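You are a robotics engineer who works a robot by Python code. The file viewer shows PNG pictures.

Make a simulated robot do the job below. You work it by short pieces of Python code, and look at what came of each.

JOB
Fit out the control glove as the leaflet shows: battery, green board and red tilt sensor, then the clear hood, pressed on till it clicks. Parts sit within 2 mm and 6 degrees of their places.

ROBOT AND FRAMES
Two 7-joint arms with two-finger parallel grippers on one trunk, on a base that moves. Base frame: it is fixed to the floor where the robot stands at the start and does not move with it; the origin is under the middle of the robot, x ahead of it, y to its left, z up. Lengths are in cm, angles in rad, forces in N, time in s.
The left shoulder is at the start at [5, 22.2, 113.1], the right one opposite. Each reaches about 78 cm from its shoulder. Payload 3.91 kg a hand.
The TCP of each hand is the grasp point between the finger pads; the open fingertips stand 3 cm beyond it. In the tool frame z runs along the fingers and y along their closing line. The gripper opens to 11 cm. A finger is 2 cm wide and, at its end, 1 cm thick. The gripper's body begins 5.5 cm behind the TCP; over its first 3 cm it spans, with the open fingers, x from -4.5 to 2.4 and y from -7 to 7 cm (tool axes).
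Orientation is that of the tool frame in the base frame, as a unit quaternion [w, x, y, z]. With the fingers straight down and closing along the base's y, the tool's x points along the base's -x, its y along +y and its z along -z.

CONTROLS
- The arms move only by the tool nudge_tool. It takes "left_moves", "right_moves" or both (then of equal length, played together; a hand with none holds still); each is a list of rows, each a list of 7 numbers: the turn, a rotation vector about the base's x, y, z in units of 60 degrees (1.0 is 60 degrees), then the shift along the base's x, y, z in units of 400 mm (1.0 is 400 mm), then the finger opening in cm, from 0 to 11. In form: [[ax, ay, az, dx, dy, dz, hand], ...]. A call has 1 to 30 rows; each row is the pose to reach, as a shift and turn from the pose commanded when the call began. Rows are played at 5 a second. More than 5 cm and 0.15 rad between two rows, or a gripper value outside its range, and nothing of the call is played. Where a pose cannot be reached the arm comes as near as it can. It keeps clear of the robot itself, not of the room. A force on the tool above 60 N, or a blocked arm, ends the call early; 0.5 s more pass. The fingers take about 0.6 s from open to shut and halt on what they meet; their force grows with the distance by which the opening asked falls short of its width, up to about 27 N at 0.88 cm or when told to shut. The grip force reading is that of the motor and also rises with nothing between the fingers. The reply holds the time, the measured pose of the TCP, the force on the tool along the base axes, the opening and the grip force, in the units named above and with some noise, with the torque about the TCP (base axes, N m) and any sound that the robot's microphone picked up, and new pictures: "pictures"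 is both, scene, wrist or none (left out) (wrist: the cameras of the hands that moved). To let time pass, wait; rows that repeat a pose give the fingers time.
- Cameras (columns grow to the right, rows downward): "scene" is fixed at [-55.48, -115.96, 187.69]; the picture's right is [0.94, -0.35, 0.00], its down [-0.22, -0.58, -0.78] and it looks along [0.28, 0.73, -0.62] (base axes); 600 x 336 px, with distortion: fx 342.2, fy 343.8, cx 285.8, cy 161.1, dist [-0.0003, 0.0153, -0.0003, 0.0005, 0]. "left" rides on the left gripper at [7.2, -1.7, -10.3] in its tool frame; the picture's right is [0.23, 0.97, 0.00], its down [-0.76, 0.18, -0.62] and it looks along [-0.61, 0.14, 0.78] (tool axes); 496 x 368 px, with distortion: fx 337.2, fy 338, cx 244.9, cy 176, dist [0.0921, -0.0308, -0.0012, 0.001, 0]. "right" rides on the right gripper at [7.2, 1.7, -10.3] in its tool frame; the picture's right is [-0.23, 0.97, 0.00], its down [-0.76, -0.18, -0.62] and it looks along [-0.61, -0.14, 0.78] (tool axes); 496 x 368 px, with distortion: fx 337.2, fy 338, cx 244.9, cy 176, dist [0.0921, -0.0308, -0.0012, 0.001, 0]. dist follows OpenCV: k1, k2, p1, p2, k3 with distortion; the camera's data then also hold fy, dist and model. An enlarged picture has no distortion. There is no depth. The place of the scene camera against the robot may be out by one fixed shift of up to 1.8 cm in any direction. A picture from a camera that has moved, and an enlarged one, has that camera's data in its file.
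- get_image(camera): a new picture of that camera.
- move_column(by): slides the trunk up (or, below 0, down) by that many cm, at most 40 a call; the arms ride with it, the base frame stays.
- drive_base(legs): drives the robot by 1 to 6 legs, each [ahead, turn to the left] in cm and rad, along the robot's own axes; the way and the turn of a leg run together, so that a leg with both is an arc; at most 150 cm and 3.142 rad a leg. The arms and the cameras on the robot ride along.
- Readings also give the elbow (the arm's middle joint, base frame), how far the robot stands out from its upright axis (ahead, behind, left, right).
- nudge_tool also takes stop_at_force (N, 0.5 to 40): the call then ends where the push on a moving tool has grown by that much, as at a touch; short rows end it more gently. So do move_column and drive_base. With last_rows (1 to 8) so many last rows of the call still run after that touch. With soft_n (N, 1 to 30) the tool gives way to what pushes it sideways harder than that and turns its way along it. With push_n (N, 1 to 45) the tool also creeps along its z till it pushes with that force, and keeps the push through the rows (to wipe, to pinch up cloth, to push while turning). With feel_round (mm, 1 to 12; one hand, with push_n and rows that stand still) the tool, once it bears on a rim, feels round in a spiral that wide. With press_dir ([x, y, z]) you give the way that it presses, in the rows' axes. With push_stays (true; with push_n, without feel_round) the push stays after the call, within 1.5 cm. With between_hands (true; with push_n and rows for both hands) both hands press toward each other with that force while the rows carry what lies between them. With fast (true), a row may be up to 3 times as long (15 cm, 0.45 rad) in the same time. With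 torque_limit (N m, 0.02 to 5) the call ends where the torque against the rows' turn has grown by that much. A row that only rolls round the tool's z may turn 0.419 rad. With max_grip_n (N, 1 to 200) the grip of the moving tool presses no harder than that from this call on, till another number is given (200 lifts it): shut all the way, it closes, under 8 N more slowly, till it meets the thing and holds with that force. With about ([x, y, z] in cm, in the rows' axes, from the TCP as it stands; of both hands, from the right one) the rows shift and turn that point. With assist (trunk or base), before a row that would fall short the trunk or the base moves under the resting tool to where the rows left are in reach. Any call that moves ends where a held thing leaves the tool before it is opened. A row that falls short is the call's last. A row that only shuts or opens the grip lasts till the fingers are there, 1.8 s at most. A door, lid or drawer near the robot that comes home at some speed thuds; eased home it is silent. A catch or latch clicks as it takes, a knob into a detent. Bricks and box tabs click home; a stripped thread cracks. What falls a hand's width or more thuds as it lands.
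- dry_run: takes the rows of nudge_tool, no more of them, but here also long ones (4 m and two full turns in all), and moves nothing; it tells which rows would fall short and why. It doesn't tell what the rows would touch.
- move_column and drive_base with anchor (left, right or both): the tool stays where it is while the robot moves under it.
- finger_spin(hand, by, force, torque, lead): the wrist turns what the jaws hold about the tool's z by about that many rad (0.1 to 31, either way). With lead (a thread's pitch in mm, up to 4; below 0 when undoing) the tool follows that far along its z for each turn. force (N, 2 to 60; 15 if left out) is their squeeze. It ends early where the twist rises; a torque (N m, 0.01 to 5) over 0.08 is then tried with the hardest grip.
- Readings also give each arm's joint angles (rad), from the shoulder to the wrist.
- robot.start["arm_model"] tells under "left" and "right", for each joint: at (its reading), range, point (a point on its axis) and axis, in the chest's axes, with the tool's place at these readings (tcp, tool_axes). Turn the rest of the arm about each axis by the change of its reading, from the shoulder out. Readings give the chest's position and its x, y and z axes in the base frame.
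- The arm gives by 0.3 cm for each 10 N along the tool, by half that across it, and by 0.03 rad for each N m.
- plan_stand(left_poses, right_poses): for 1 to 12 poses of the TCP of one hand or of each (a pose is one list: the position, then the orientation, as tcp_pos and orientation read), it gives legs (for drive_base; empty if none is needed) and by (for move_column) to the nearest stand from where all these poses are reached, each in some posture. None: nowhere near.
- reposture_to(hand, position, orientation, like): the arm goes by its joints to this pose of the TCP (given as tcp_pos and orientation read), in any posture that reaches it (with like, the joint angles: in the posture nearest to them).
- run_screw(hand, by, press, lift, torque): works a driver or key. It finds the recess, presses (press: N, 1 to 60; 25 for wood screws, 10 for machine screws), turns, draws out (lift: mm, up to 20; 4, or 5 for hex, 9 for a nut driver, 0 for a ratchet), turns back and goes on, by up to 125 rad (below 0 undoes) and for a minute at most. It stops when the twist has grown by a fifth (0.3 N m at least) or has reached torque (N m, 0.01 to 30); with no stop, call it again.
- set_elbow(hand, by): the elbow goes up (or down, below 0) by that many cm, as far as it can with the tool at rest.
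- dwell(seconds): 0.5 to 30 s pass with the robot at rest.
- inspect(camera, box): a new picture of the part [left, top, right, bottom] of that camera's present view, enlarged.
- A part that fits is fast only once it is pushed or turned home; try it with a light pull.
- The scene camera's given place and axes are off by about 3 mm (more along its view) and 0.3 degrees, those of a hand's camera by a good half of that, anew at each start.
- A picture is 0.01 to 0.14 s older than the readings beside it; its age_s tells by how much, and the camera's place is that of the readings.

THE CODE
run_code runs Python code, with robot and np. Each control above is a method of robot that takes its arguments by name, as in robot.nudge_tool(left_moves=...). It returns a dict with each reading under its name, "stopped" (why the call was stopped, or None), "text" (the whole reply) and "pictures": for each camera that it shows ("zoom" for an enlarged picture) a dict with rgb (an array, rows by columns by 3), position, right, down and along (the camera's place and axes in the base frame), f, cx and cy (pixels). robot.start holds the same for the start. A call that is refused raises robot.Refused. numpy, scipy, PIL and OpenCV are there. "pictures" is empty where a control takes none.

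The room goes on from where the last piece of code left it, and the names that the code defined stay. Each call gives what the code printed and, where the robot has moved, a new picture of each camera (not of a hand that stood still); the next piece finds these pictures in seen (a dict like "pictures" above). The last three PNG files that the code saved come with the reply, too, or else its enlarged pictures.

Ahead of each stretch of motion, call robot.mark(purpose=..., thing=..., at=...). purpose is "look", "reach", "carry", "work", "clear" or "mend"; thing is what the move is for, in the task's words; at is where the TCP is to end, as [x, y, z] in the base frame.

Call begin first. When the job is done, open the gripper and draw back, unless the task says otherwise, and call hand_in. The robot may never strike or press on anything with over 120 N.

Request:
begin()

```text
The code runs in /workdir/runs/start0.
clock: 0.0
left_tcp_pos: [34.17, 1.52, 106.35]
left_orientation: [0.001, 0.0, 1.0, 0.0]
left_wrist_force: [0.3, 0.3, -0.3]
left_wrist_torque: [0.01, 0.03, -0.04]
left_gripper_width: 10.97
left_gripper_force: 0.1
left_joint angles: [1.721, 0.309, -1.312, 1.881, -1.335, 1.812, -1.522]
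left_elbow: [33.4, 29.59, 118.05]
right_tcp_pos: [33.32, -32.64, 115.48]
right_orientation: [0.0, 0.0, 1.0, 0.0]
right_wrist_force: [0.4, 0.2, -0.5]
right_wrist_torque: [-0.03, 0.04, 0.01]
right_gripper_width: 11.0
right_gripper_force: 0.0
right_joint angles: [-0.082, 2.161, 0.482, 1.92, -0.888, 1.674, -2.583]
right_elbow: [8.28, -46.39, 130.21]
trunk travel left (down, up): [-37.3, 10.9]
robot x, y, heading: [0.39, 0.13, 0.0]
stands out: [40.0, 29.3, 35.2, 53.9]
chest position: [0.01, -0.07, 113.03]
chest axes: [[1.0, 0.0, 0.0], [0.0, 1.0, 0.0], [0.0, 0.0, 1.0]]
at 0 s; pictures: scene, right, left
```

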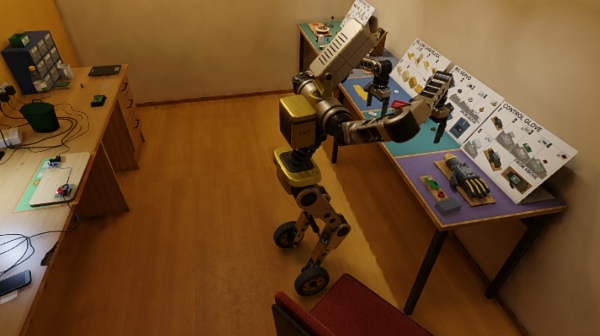

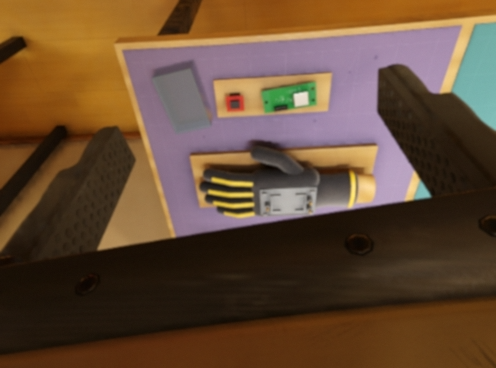

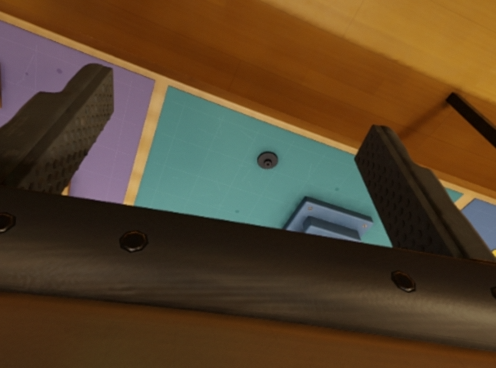

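```python
from PIL import Image
print(robot.start.keys())
for k,v in robot.start['pictures'].items():
    print(k,{a:b for a,b in v.items() if a!='rgb'})
r=robot.inspect(camera='scene',box=[455,95,585,205])
print(r['text'])
z=r['pictures']['zoom']; print({a:b for a,b in z.items() if a!='rgb'}, z['rgb'].shape)
Image.fromarray(z['rgb']).save('a.png')
r=robot.inspect(camera='scene',box=[405,140,515,230])
Image.fromarray(r['pictures']['zoom']['rgb']).save('b.png')
r=robot.inspect(camera='right',box=[140,50,390,235])
Image.fromarray(r['pictures']['zoom']['rgb']).save('c.png')
```

```text
dict_keys(['stopped', 'text', 'clock', 'left_tcp_pos', 'left_orientation', 'left_wrist_force', 'left_wrist_torque', 'left_gripper_width', 'left_gripper_force', 'left_joint angles', 'left_elbow', 'right_tcp_pos', 'right_orientation', 'right_wrist_force', 'right_wrist_torque', 'right_gripper_width', 'right_gripper_force', 'right_joint angles', 'right_elbow', 'trunk travel left (down, up)', 'robot x, y, heading', 'stands out', 'chest position', 'chest axes', 'pictures', 'arm_model'])
scene {'position': array([ -55.48, -115.96,  187.69]), 'right': array([ 0.9354, -0.3536,  0.    ]), 'down': array([-0.2205, -0.5833, -0.7818]), 'along': array([ 0.2765,  0.7313, -0.6236]), 'f': 342.2, 'cx': 285.8, 'cy': 161.1, 'fy': 343.8, 'dist': array([-0.0003,  0.0153, -0.0003,  0.0005,  0.    ]), 'model': 'radial', 'age_s': 0.092}
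right {'position': array([ 25.85, -30.92, 125.76]), 'right': array([ 2.272e-01,  9.738e-01, -7.000e-04]), 'down': array([ 0.7607, -0.177 ,  0.6245]), 'along': array([ 0.608 , -0.1424, -0.781 ]), 'f': 337.2, 'cx': 244.9, 'cy': 176.0, 'fy': 338.0, 'dist': array([ 0.0921, -0.0308, -0.0012,  0.001 ,  0.    ]), 'model': 'radial', 'age_s': 0.034}
left {'position': array([ 2.6890e+01, -8.0000e-02,  1.1662e+02]), 'right': array([-2.286e-01,  9.735e-01,  2.000e-04]), 'down': array([0.7616, 0.1788, 0.6229]), 'along': array([ 0.6064,  0.1425, -0.7824]), 'f': 337.2, 'cx': 244.9, 'cy': 176.0, 'fy': 338.0, 'dist': array([ 0.0921, -0.0308, -0.0012,  0.001 ,  0.    ]), 'model': 'radial', 'age_s': 0.017}
3.04 times; it has an f, cx and cy of its own
{'position': array([ -55.48, -115.96,  187.69]), 'right': array([ 0.9354, -0.3536,  0.    ]), 'down': array([-0.2205, -0.5833, -0.7818]), 'along': array([ 0.2765,  0.7313, -0.6236]), 'f': 1038.6, 'cx': -358.7, 'cy': 199.3, 'age_s': 0.092} (332, 600, 3)
at 0 s; pictures: a.png, b.png, c.png
```

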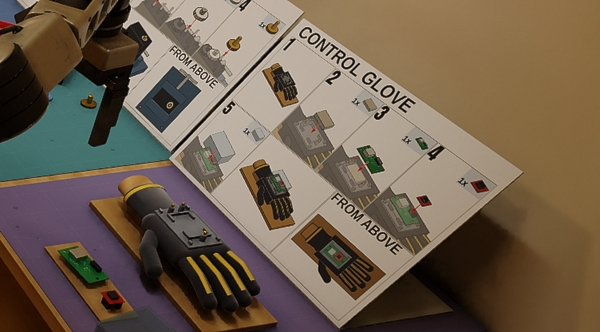

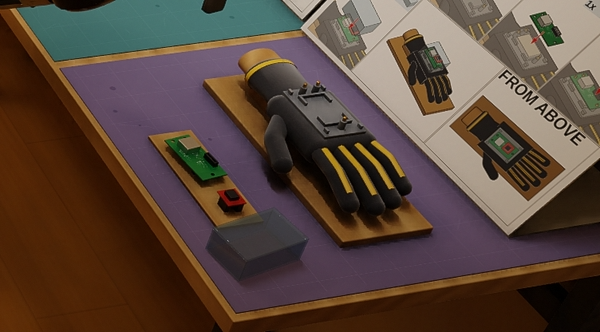

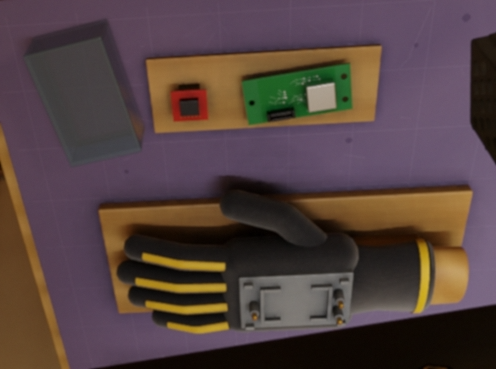

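```python
def zoom(cam,box,name,up=1):
    r=robot.inspect(camera=cam,box=box)
    z=r['pictures']['zoom']
    im=Image.fromarray(z['rgb'])
    if up!=1: im=im.resize((int(im.width*up),int(im.height*up)),Image.LANCZOS)
    im.save(name)
    print(name,r['text'],z['rgb'].shape)
    return z
zoom('scene',[503,113,553,163],'a.png',2)
zoom('scene',[523,131,573,181],'b.png',2)
zoom('scene',[500,150,550,200],'c.png',2)
```

```text
a.png 6.69 times; it has an f, cx and cy of its own (332, 600, 3)
b.png 6.70 times; it has an f, cx and cy of its own (332, 600, 3)
c.png 6.69 times; it has an f, cx and cy of its own (332, 600, 3)
at 0 s; pictures: a.png, b.png, c.png
```

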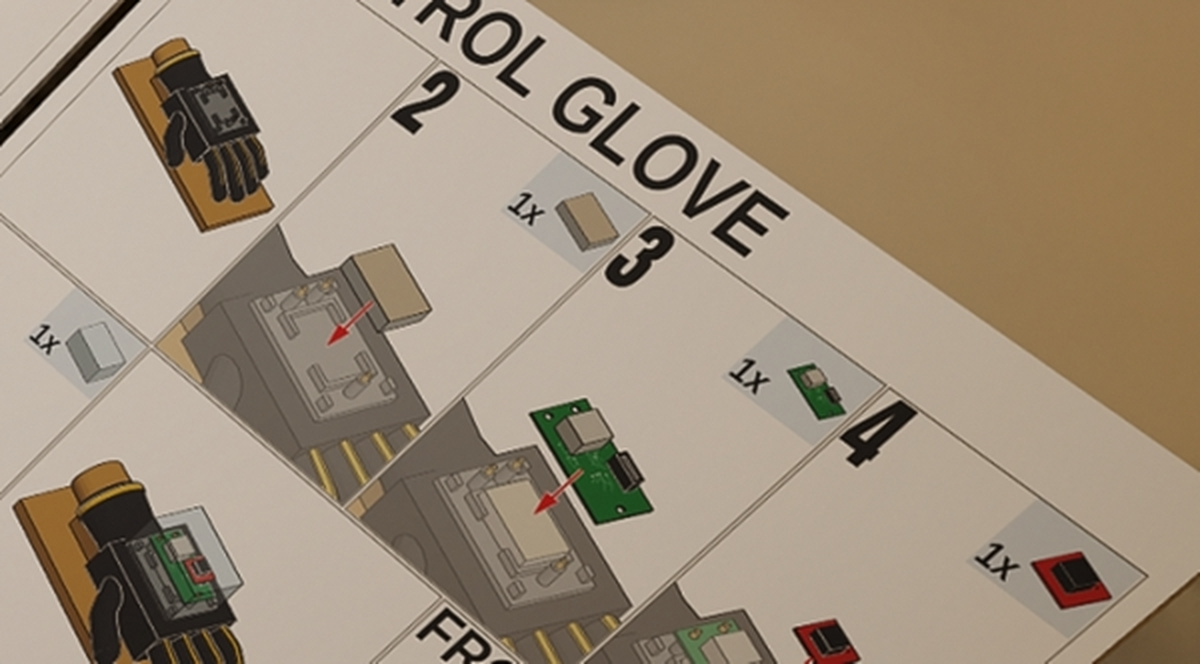

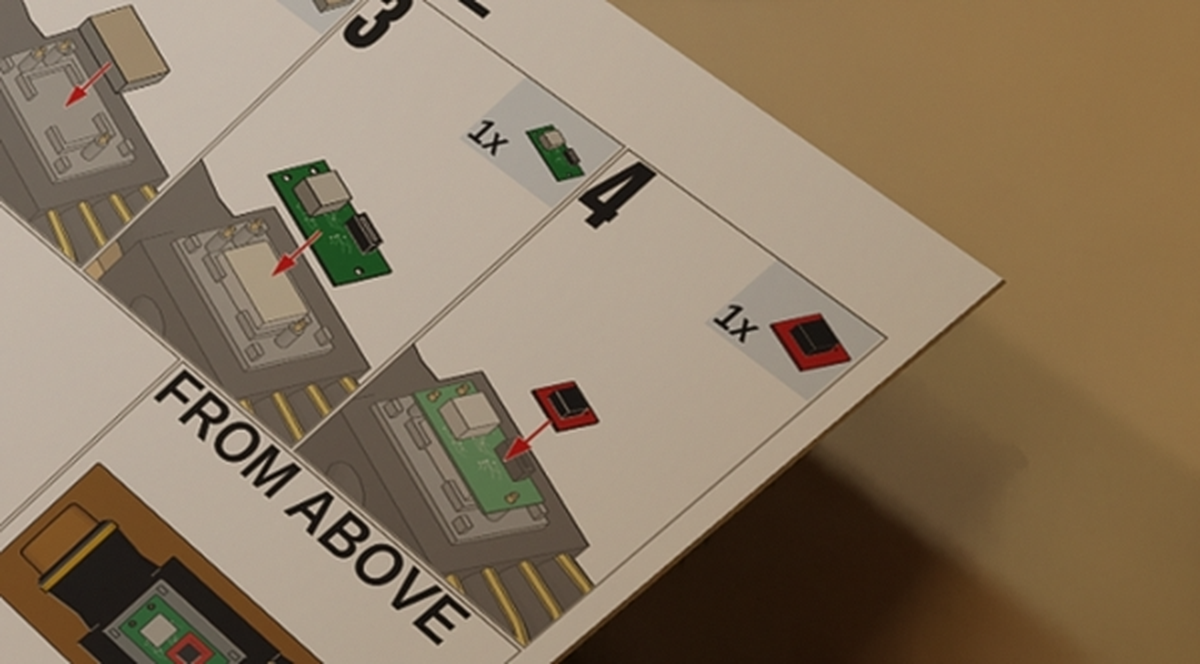

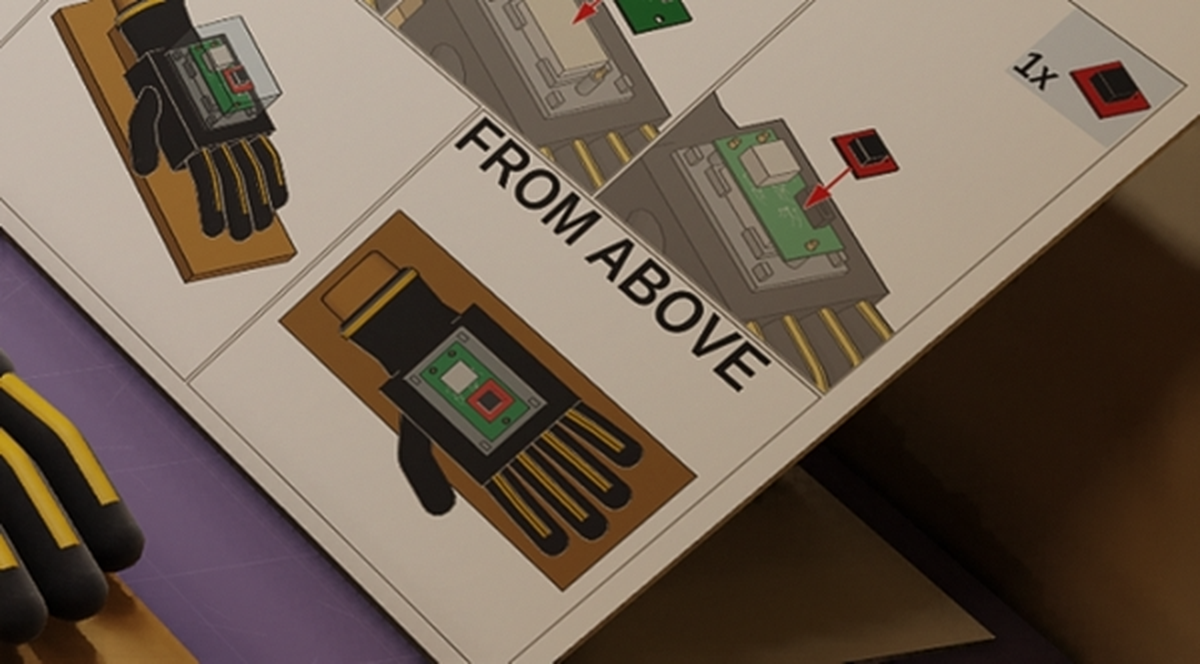

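```python
zoom('scene',[462,130,512,180],'a.png',2)
zoom('scene',[415,170,470,220],'b.png',2)
zoom('right',[145,50,260,140],'c.png',2)
```

```text
a.png 6.68 times; it has an f, cx and cy of its own (332, 600, 3)
b.png 6.68 times; it has an f, cx and cy of its own (332, 600, 3)
c.png 4.17 times; it has an f, cx and cy of its own (369, 496, 3)
at 0 s; pictures: a.png, b.png, c.png
```

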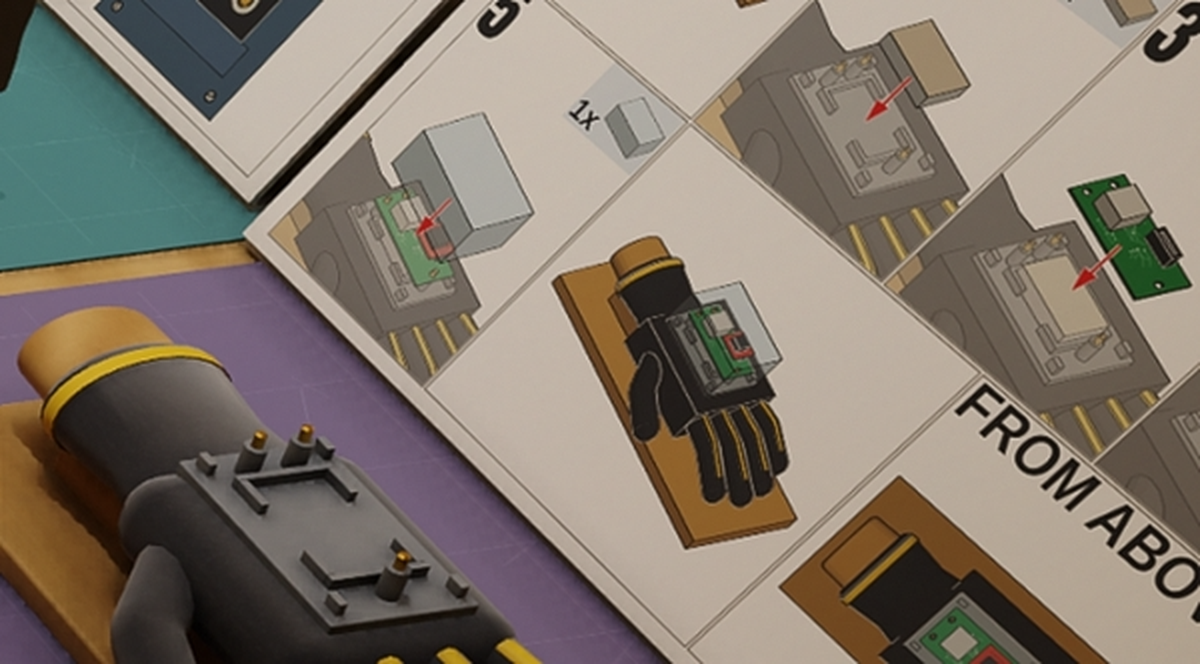

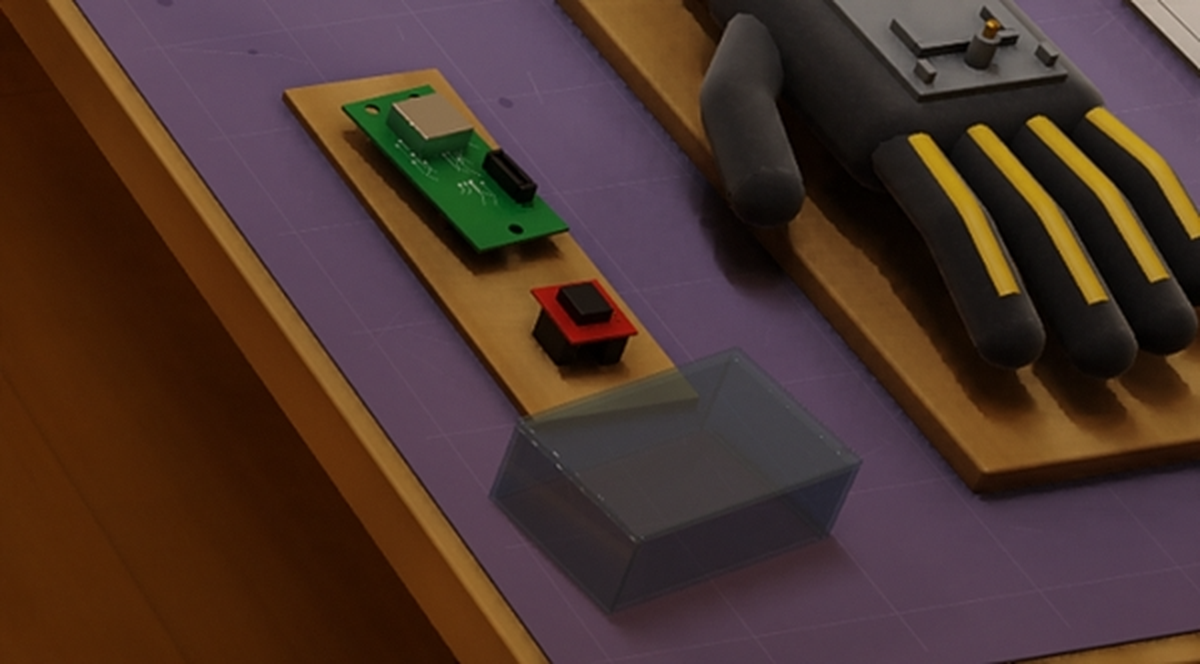

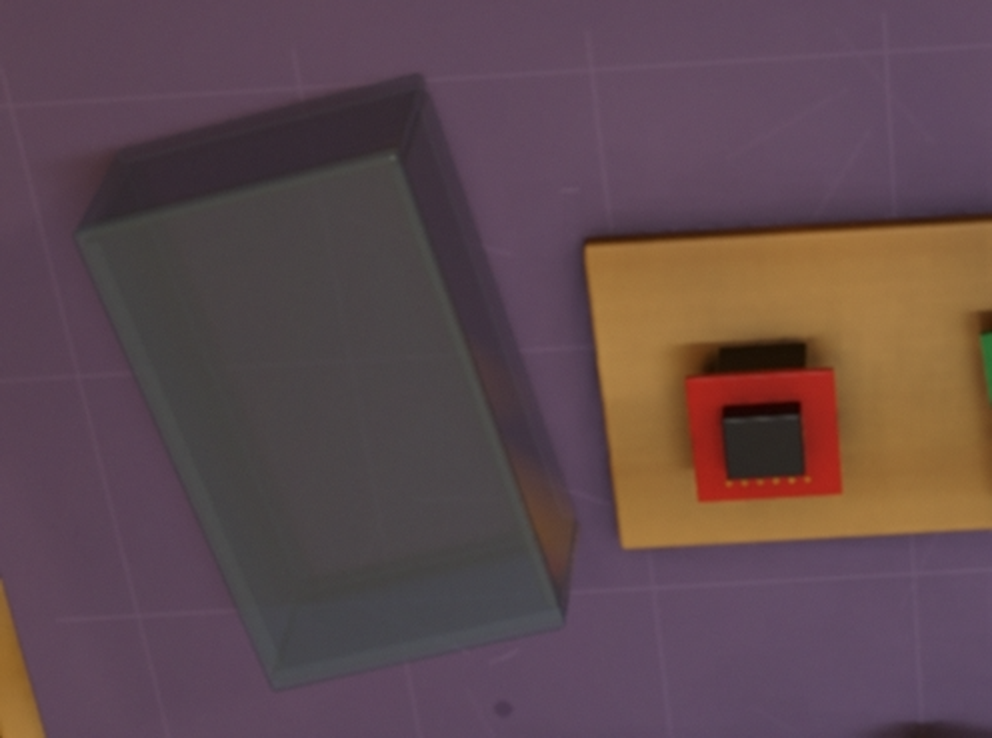

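```python
zoom('scene',[380,120,480,190],'a.png',2)
zoom('scene',[335,60,445,140],'b.png',2)
zoom('left',[0,0,260,220],'c.png',2)
```

```text
a.png 4.77 times; it has an f, cx and cy of its own (332, 600, 3)
b.png 4.17 times; it has an f, cx and cy of its own (332, 600, 3)
c.png 1.71 times; it has an f, cx and cy of its own (369, 496, 3)
at 0 s; pictures: a.png, b.png, c.png
```

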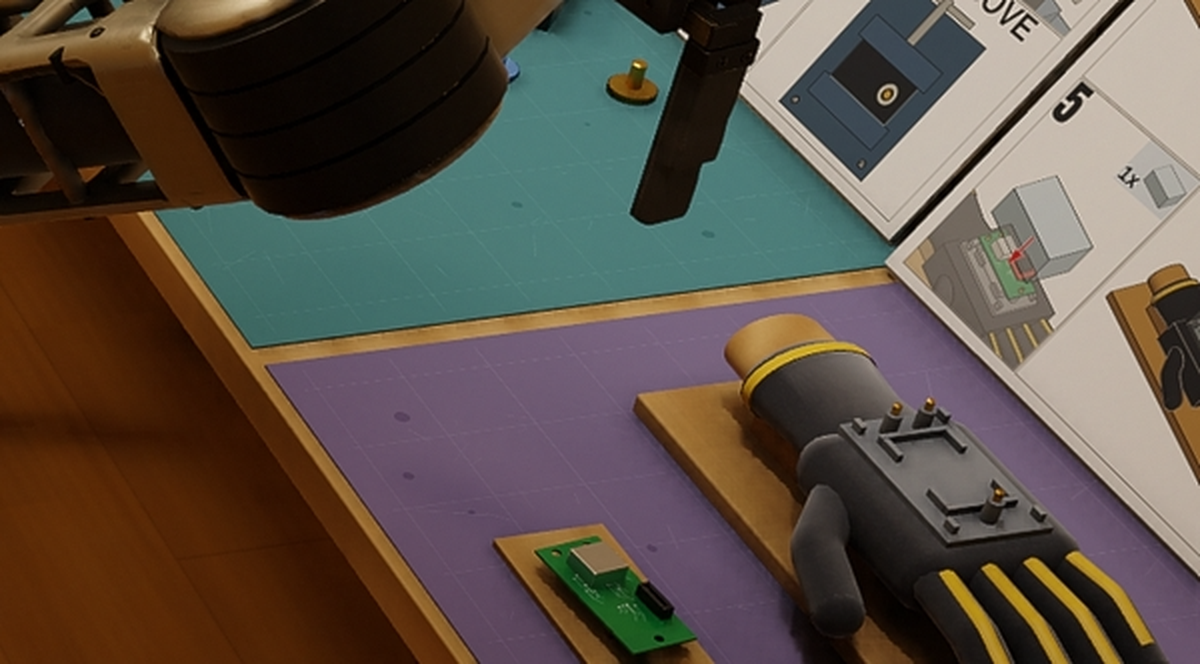

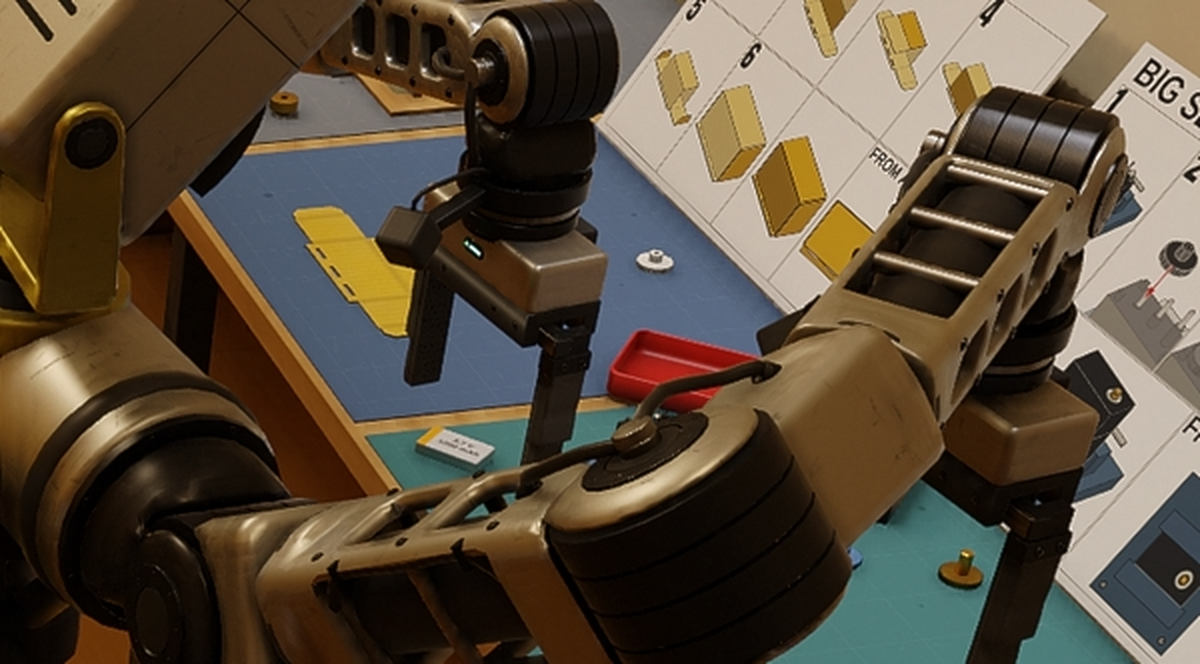

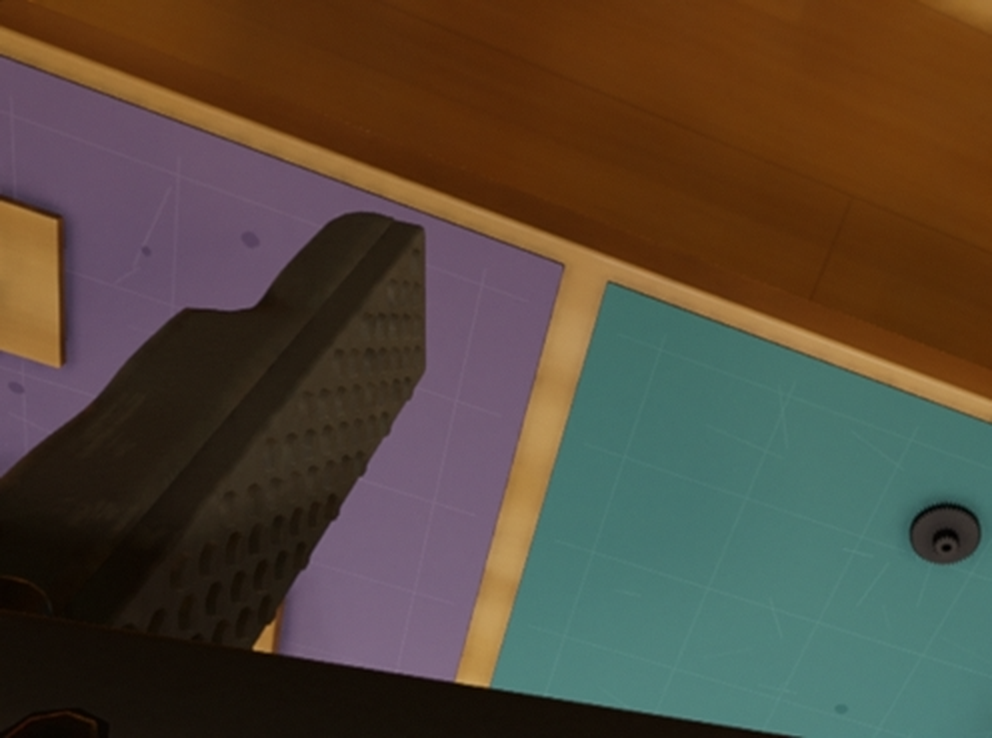

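```python
zb=zoom('scene',[355,100,395,128],'a.png',2)
zoom('scene',[290,10,400,85],'b.png',2)
zoom('left',[300,120,496,280],'c.png',2)
import json
print(json.dumps(robot.start['arm_model'],default=lambda o:np.array(o).tolist()))
```

```text
a.png 11.90 times; it has an f, cx and cy of its own (332, 600, 3)
b.png 4.45 times; it has an f, cx and cy of its own (332, 600, 3)
c.png 2.33 times; it has an f, cx and cy of its own (369, 496, 3)
{"left": {"at": [1.72124, 0.3091, -1.31301, 1.88164, -1.33518, 1.81148, -1.52175], "range": [[-1.15192, 2.96706], [-0.40143, 2.56563], [-2.56563, 2.56563], [0.03491, 2.51327], [-2.86234, 2.86234], [-2.00713, 2.00713], [-3.00197, 3.00197]], "point": [[5.0, 15.78, 0.0], [5.0, 22.22, 0.0], [13.41, 24.94, 1.28], [33.53, 29.43, 4.84], [35.04, 20.51, 7.49], [34.11, 1.51, 12.16], [34.11, 1.51, 6.66]], "axis": [[0.0, -1.0, 0.0], [-0.1499, 0.0, 0.9887], [-0.9418, -0.3042, -0.1428], [0.2217, -0.2429, -0.9444], [0.0476, 0.97, -0.2383], [0.9988, -0.0491, -0.0002], [0.0002, 0.0, 1.0]], "slides": [false, false, false, false, false, false, false], "tcp": [34.11, 1.51, -6.84], "tool_axes": [[-1.0, 0.0, 0.0002], [0.0, 1.0, 0.0], [-0.0002, 0.0, -1.0]]}, "right": {"at": [-0.08238, 2.16054, 0.48223, 1.92039, -0.88855, 1.67342, -2.58291], "range": [[-1.15192, 2.96706], [-0.40143, 2.56563], [-2.56563, 2.56563], [0.03491, 2.51327], [-2.86234, 2.86234], [-2.00713, 2.00713], [-3.00197, 3.00197]], "point": [[5.0, -15.78, 0.0], [5.0, -22.22, 0.0], [5.41, -29.64, 4.95], [8.19, -46.44, 17.12], [16.68, -42.97, 19.32], [33.2, -32.65, 21.33], [33.2, -32.65, 15.83]], "axis": [[0.0, -1.0, 0.0], [-0.9966, 0.0, 0.0822], [0.0457, -0.8311, 0.5543], [-0.4016, 0.4927, 0.772], [0.8437, 0.527, 0.1026], [-0.5297, 0.8482, -0.0001], [0.0002, 0.0, -1.0]], "slides": [false, false, false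, false, false, false, false], "tcp": [33.2, -32.65, 2.33], "tool_axes": [[-1.0, 0.0004, -0.0002], [0.0004, 1.0, 0.0], [0.0002, 0.0, -1.0]]}}
at 0 s; pictures: a.png, b.png, c.png
```

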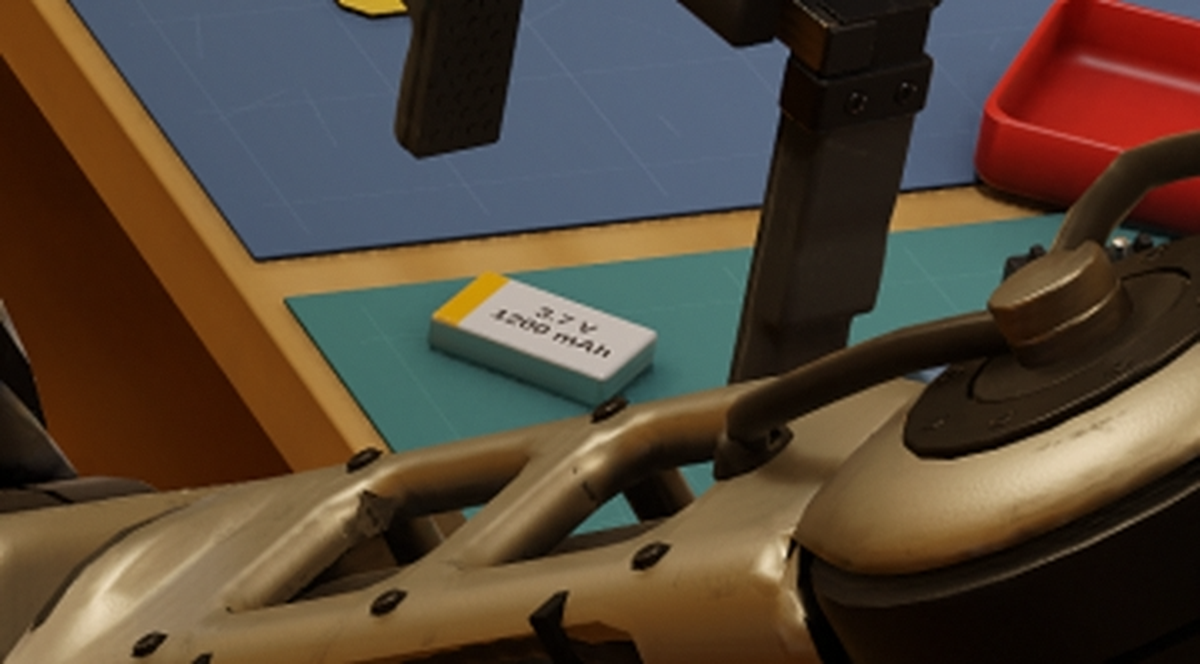

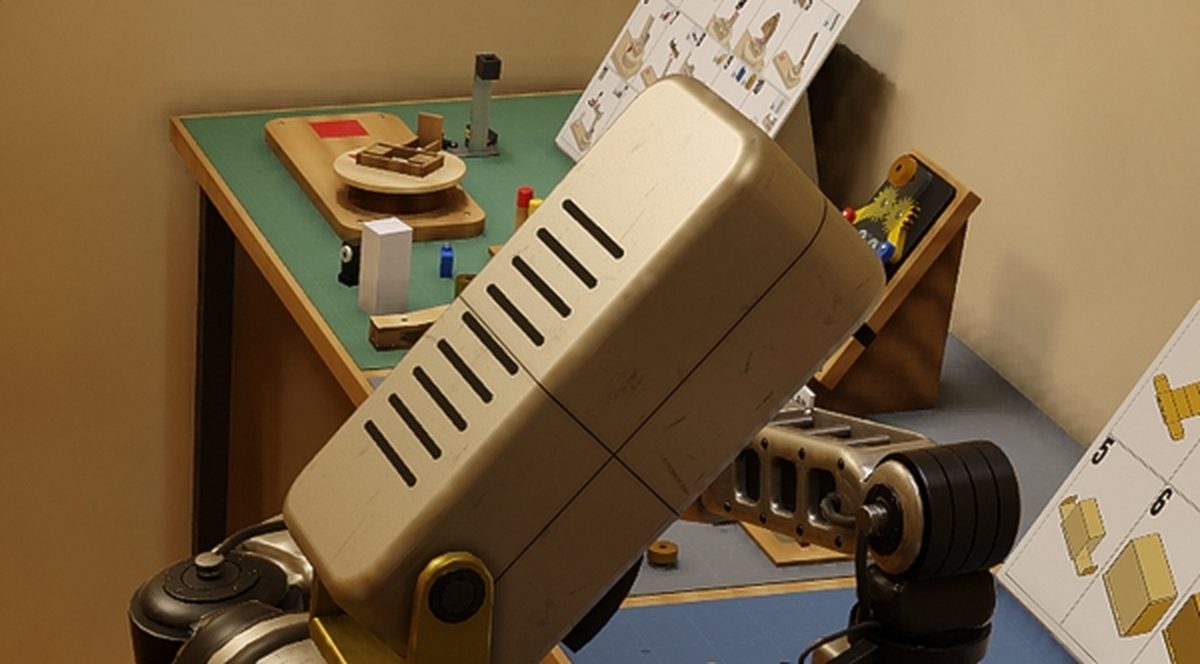

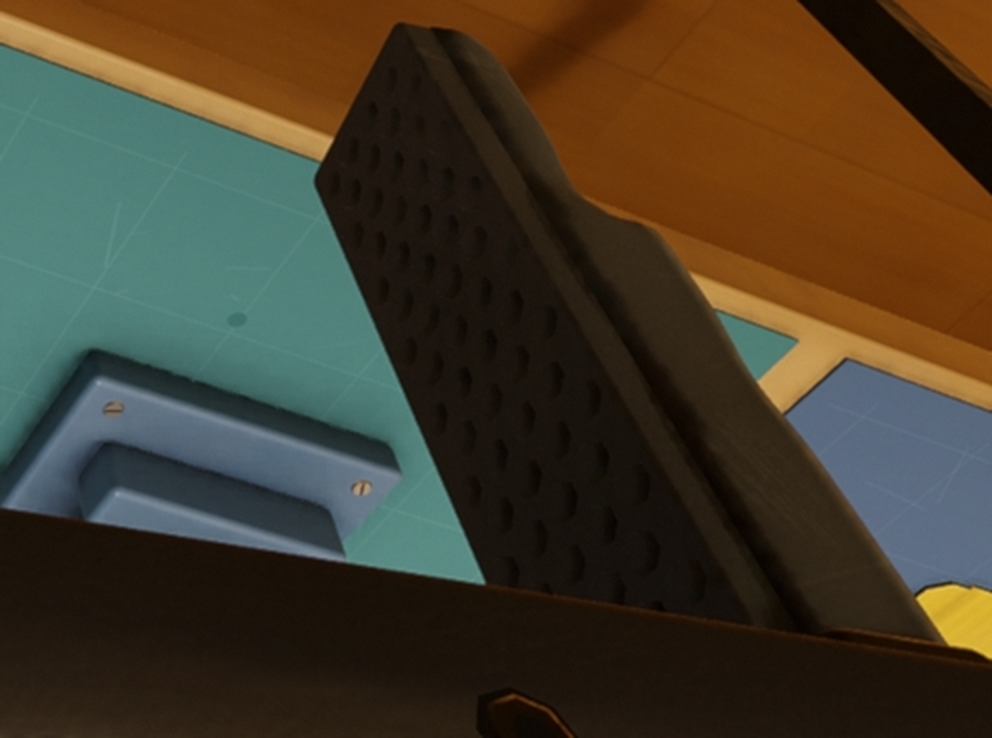

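```python
import cv2
from scipy.spatial.transform import Rotation as Rot
from scipy.optimize import least_squares
np.set_printoptions(precision=3,suppress=True,linewidth=160)
Z={}
def zoom(cam,box,name,up=2,n=1):
    acc=None
    for i in range(n):
        r=robot.inspect(camera=cam,box=[int(round(b)) for b in box])
        z=r['pictures']['zoom']
        acc=z['rgb'].astype(float) if acc is None else acc+z['rgb']
    z=dict(z); z['rgb']=(acc/n).round().astype(np.uint8)
    im=Image.fromarray(z['rgb'])
    if up!=1: im=im.resize((int(im.width*up),int(im.height*up)),Image.LANCZOS)
    im.save(name+'.png')
    z2=dict(z); z2['rgb']=np.array(im); z2['f']=z['f']*up; z2['cx']=(z['cx']+0.5)*up-0.5; z2['cy']=(z['cy']+0.5)*up-0.5
    z2['cam']=cam
    Z[name]=z2
    print(name,r['text'],z['f'],z['cx'],z['cy'])
    return z2
def ray(c,u,v):
    if isinstance(c,str): c=Z[c]
    if 'dist' in c and c.get('dist') is not None:
        K=np.array([[c['f'],0,c['cx']],[0,c.get('fy',c['f']),c['cy']],[0,0,1]])
        x,y=cv2.undistortPoints(np.array([[[u,v]]],float),K,np.array(c['dist'],float))[0,0]
    else:
        x=(u-c['cx'])/c['f']; y=(v-c['cy'])/c['f']
    d=np.array(c['along'])+x*np.array(c['right'])+y*np.array(c['down'])
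    return np.array(c['position'],float),d/np.linalg.norm(d)
def onz(c,u,v,z):
    o,d=ray(c,u,v); return o+d*(z-o[2])/d[2]
def proj(c,P):
    if isinstance(c,str): c=Z[c]
    d=np.array(P,float)-c['position']
    x=d@c['right']/(d@c['along']); y=d@c['down']/(d@c['along'])
    if c.get('dist') is not None:
        k1,k2,p1,p2,k3=c['dist']; r2=x*x+y*y
        s=1+k1*r2+k2*r2*r2
        x,y=x*s+2*p1*x*y+p2*(r2+2*x*x), y*s+p1*(r2+2*y*y)+2*p2*x*y
    return np.stack([c['cx']+c['f']*x,c['cy']+c.get('fy',c['f'])*y],-1)
def tri(*obs):
    A=np.zeros((3,3));b=np.zeros(3);rs=[ray(*o) for o in obs]
    for o,d in rs:
        M=np.eye(3)-np.outer(d,d);A+=M;b+=M@o
    P=np.linalg.solve(A,b)
    return P,np.array([np.linalg.norm(np.cross(P-o,d)) for o,d in rs])
zoom('scene',[447,160,479,184],'s_mount',n=3)
zoom('right',[252,176,322,228],'r_mount',n=3)
zoom('right',[255,72,325,124],'r_board',n=3)
```

```text
s_mount 13.91 times; it has an f, cx and cy of its own 4761.5 -2160.8 15.1
r_mount 7.12 times; it has an f, cx and cy of its own 2400.0 -50.1 -0.1
r_board 7.14 times; it has an f, cx and cy of its own 2408.4 -71.5 734.8
at 0 s; pictures: s_mount.png, r_mount.png, r_board.png
```

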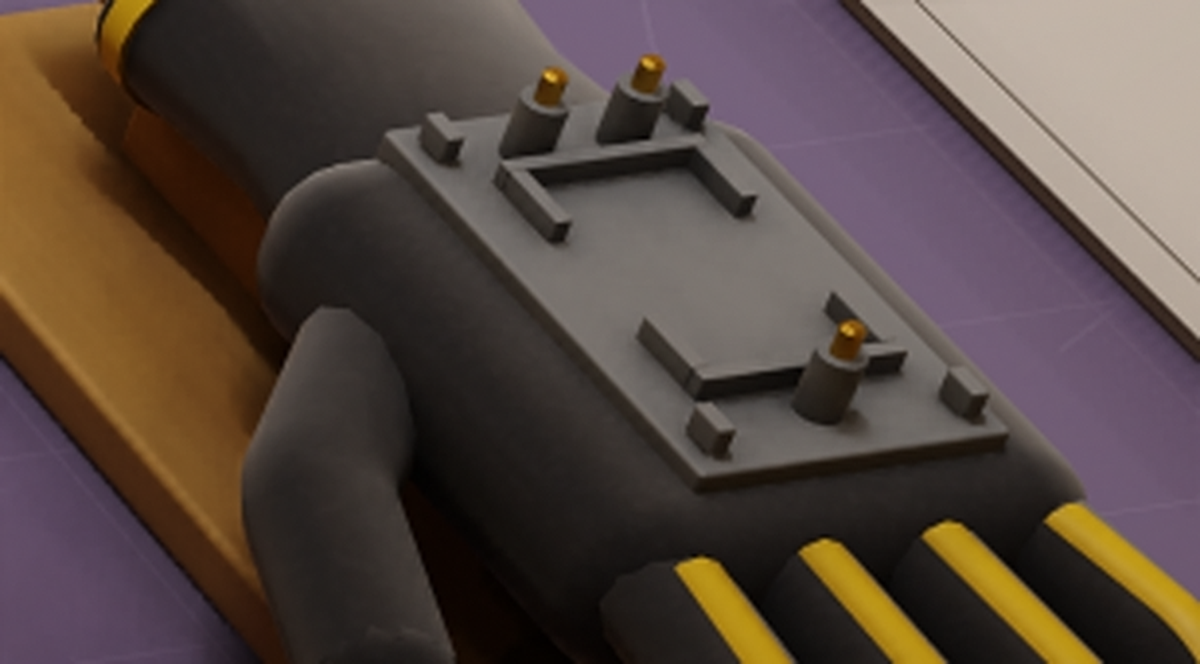

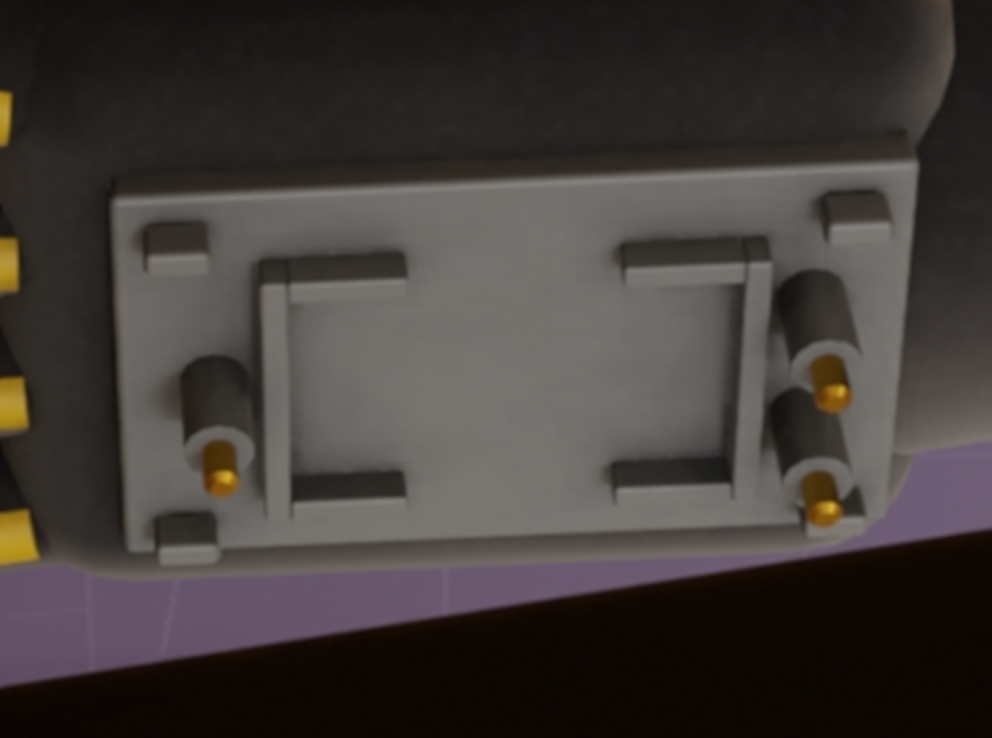

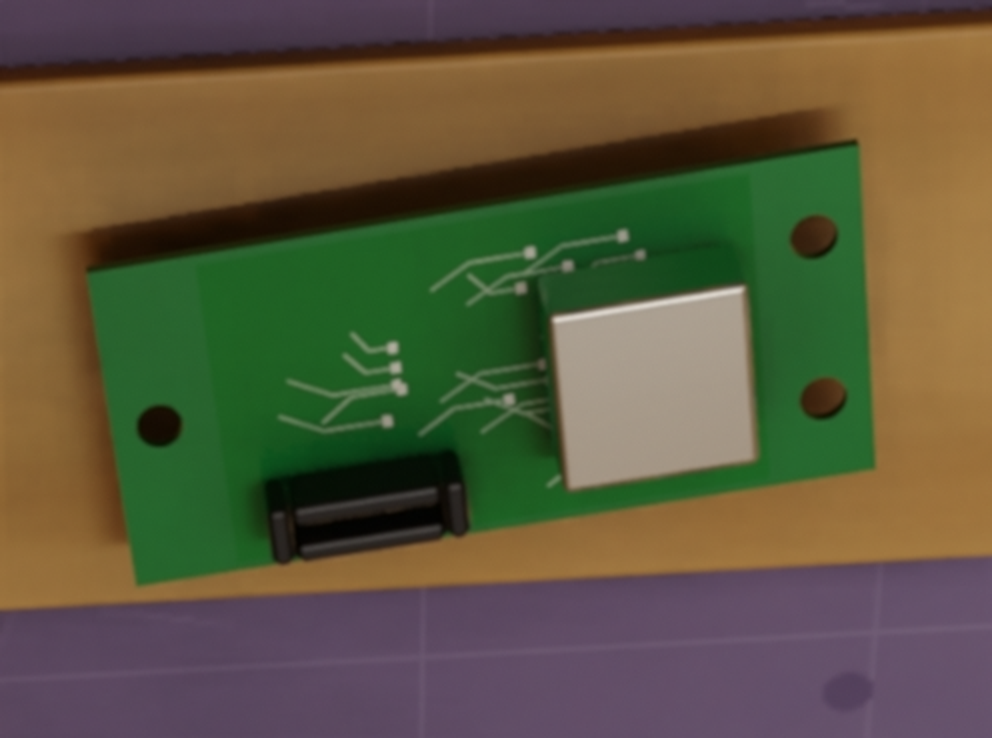

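```python
zoom('scene',[417,172,447,196],'s_board',n=3)
zoom('scene',[432,187,450,201],'s_sens',n=3)
zoom('right',[216,86,256,116],'r_sens',n=3)
for nm,a,b in [('pin1',(851,326),(221,482)),('pin2',(554,73),(833,397)),('pin3',(652,60),(824,513)),('c1',(698,480),(113,199)),('c2',(1007,432),(127,550)),('c3',(386,131),(917,160))]:
    print(nm,tri(('s_mount',*a),('r_mount',*b)))
```

```text
s_board 13.91 times; it has an f, cx and cy of its own 4761.5 -1731.9 -150.9
s_sens 15.20 times; it has an f, cx and cy of its own 5201.1 -2056.1 -332.0
r_sens 12.44 times; it has an f, cx and cy of its own 4193.7 358.5 1109.6
pin1 (array([ 63.265, -36.046,  88.09 ]), array([0.533, 0.533]))
pin2 (array([ 63.306, -29.35 ,  88.282]), array([0.526, 0.526]))
pin3 (array([ 65.137, -29.622,  88.212]), array([0.541, 0.541]))
c1 (array([ 60.408, -36.639,  86.269]), array([0.459, 0.459]))
c2 (array([ 65.853, -37.553,  86.268]), array([0.513, 0.513]))
c3 (array([ 61.639, -28.034,  86.57 ]), array([0.514, 0.514]))
at 0 s; pictures: s_board.png, s_sens.png, r_sens.png
```

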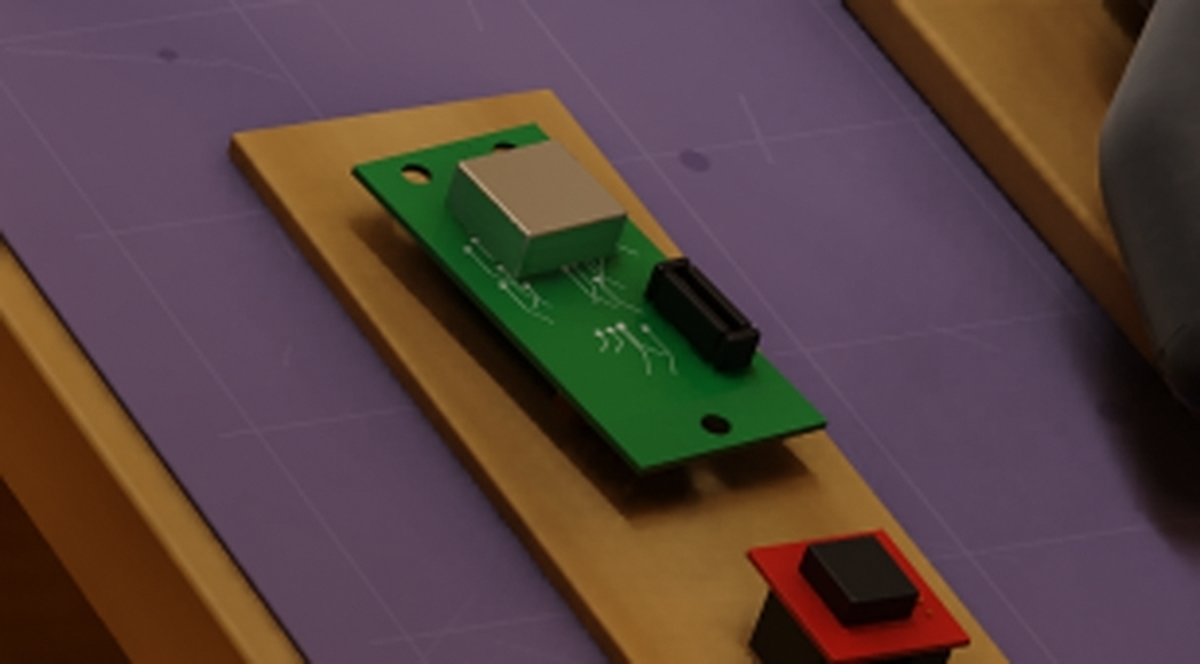

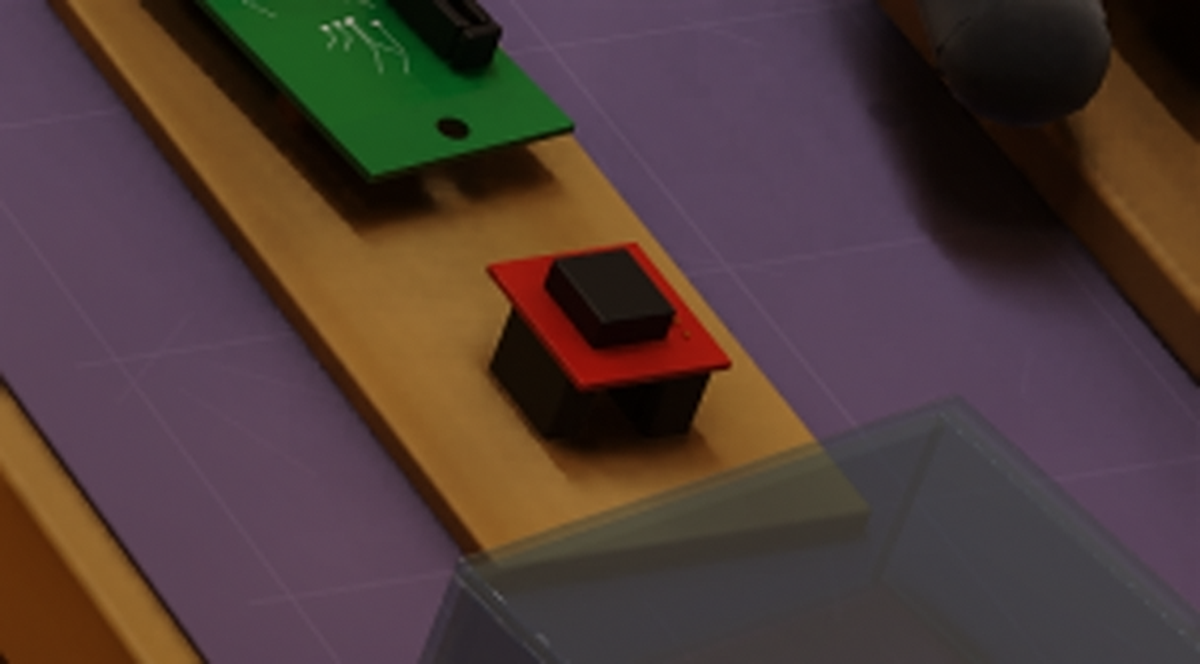

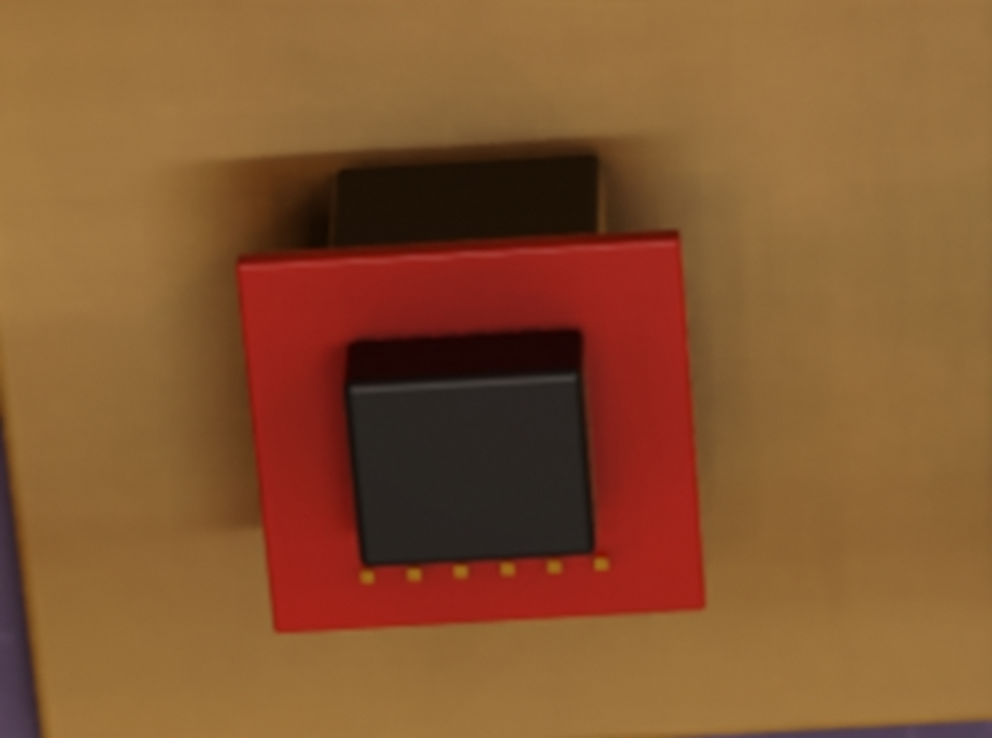

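```python
zoom('scene',[385,148,440,184],'s_mat',n=2)
zoom('right',[310,10,496,148],'r_mat',n=2)
zoom('left',[0,20,180,150],'l_mat',n=2)
```

```text
s_mat 9.28 times; it has an f, cx and cy of its own 3174.3 -874.2 120.7
r_mat 2.73 times; it has an f, cx and cy of its own 921.3 -168.2 441.5
l_mat 2.87 times; it has an f, cx and cy of its own 968.6 678.8 438.8
at 0 s; pictures: s_mat.png, r_mat.png, l_mat.png
```

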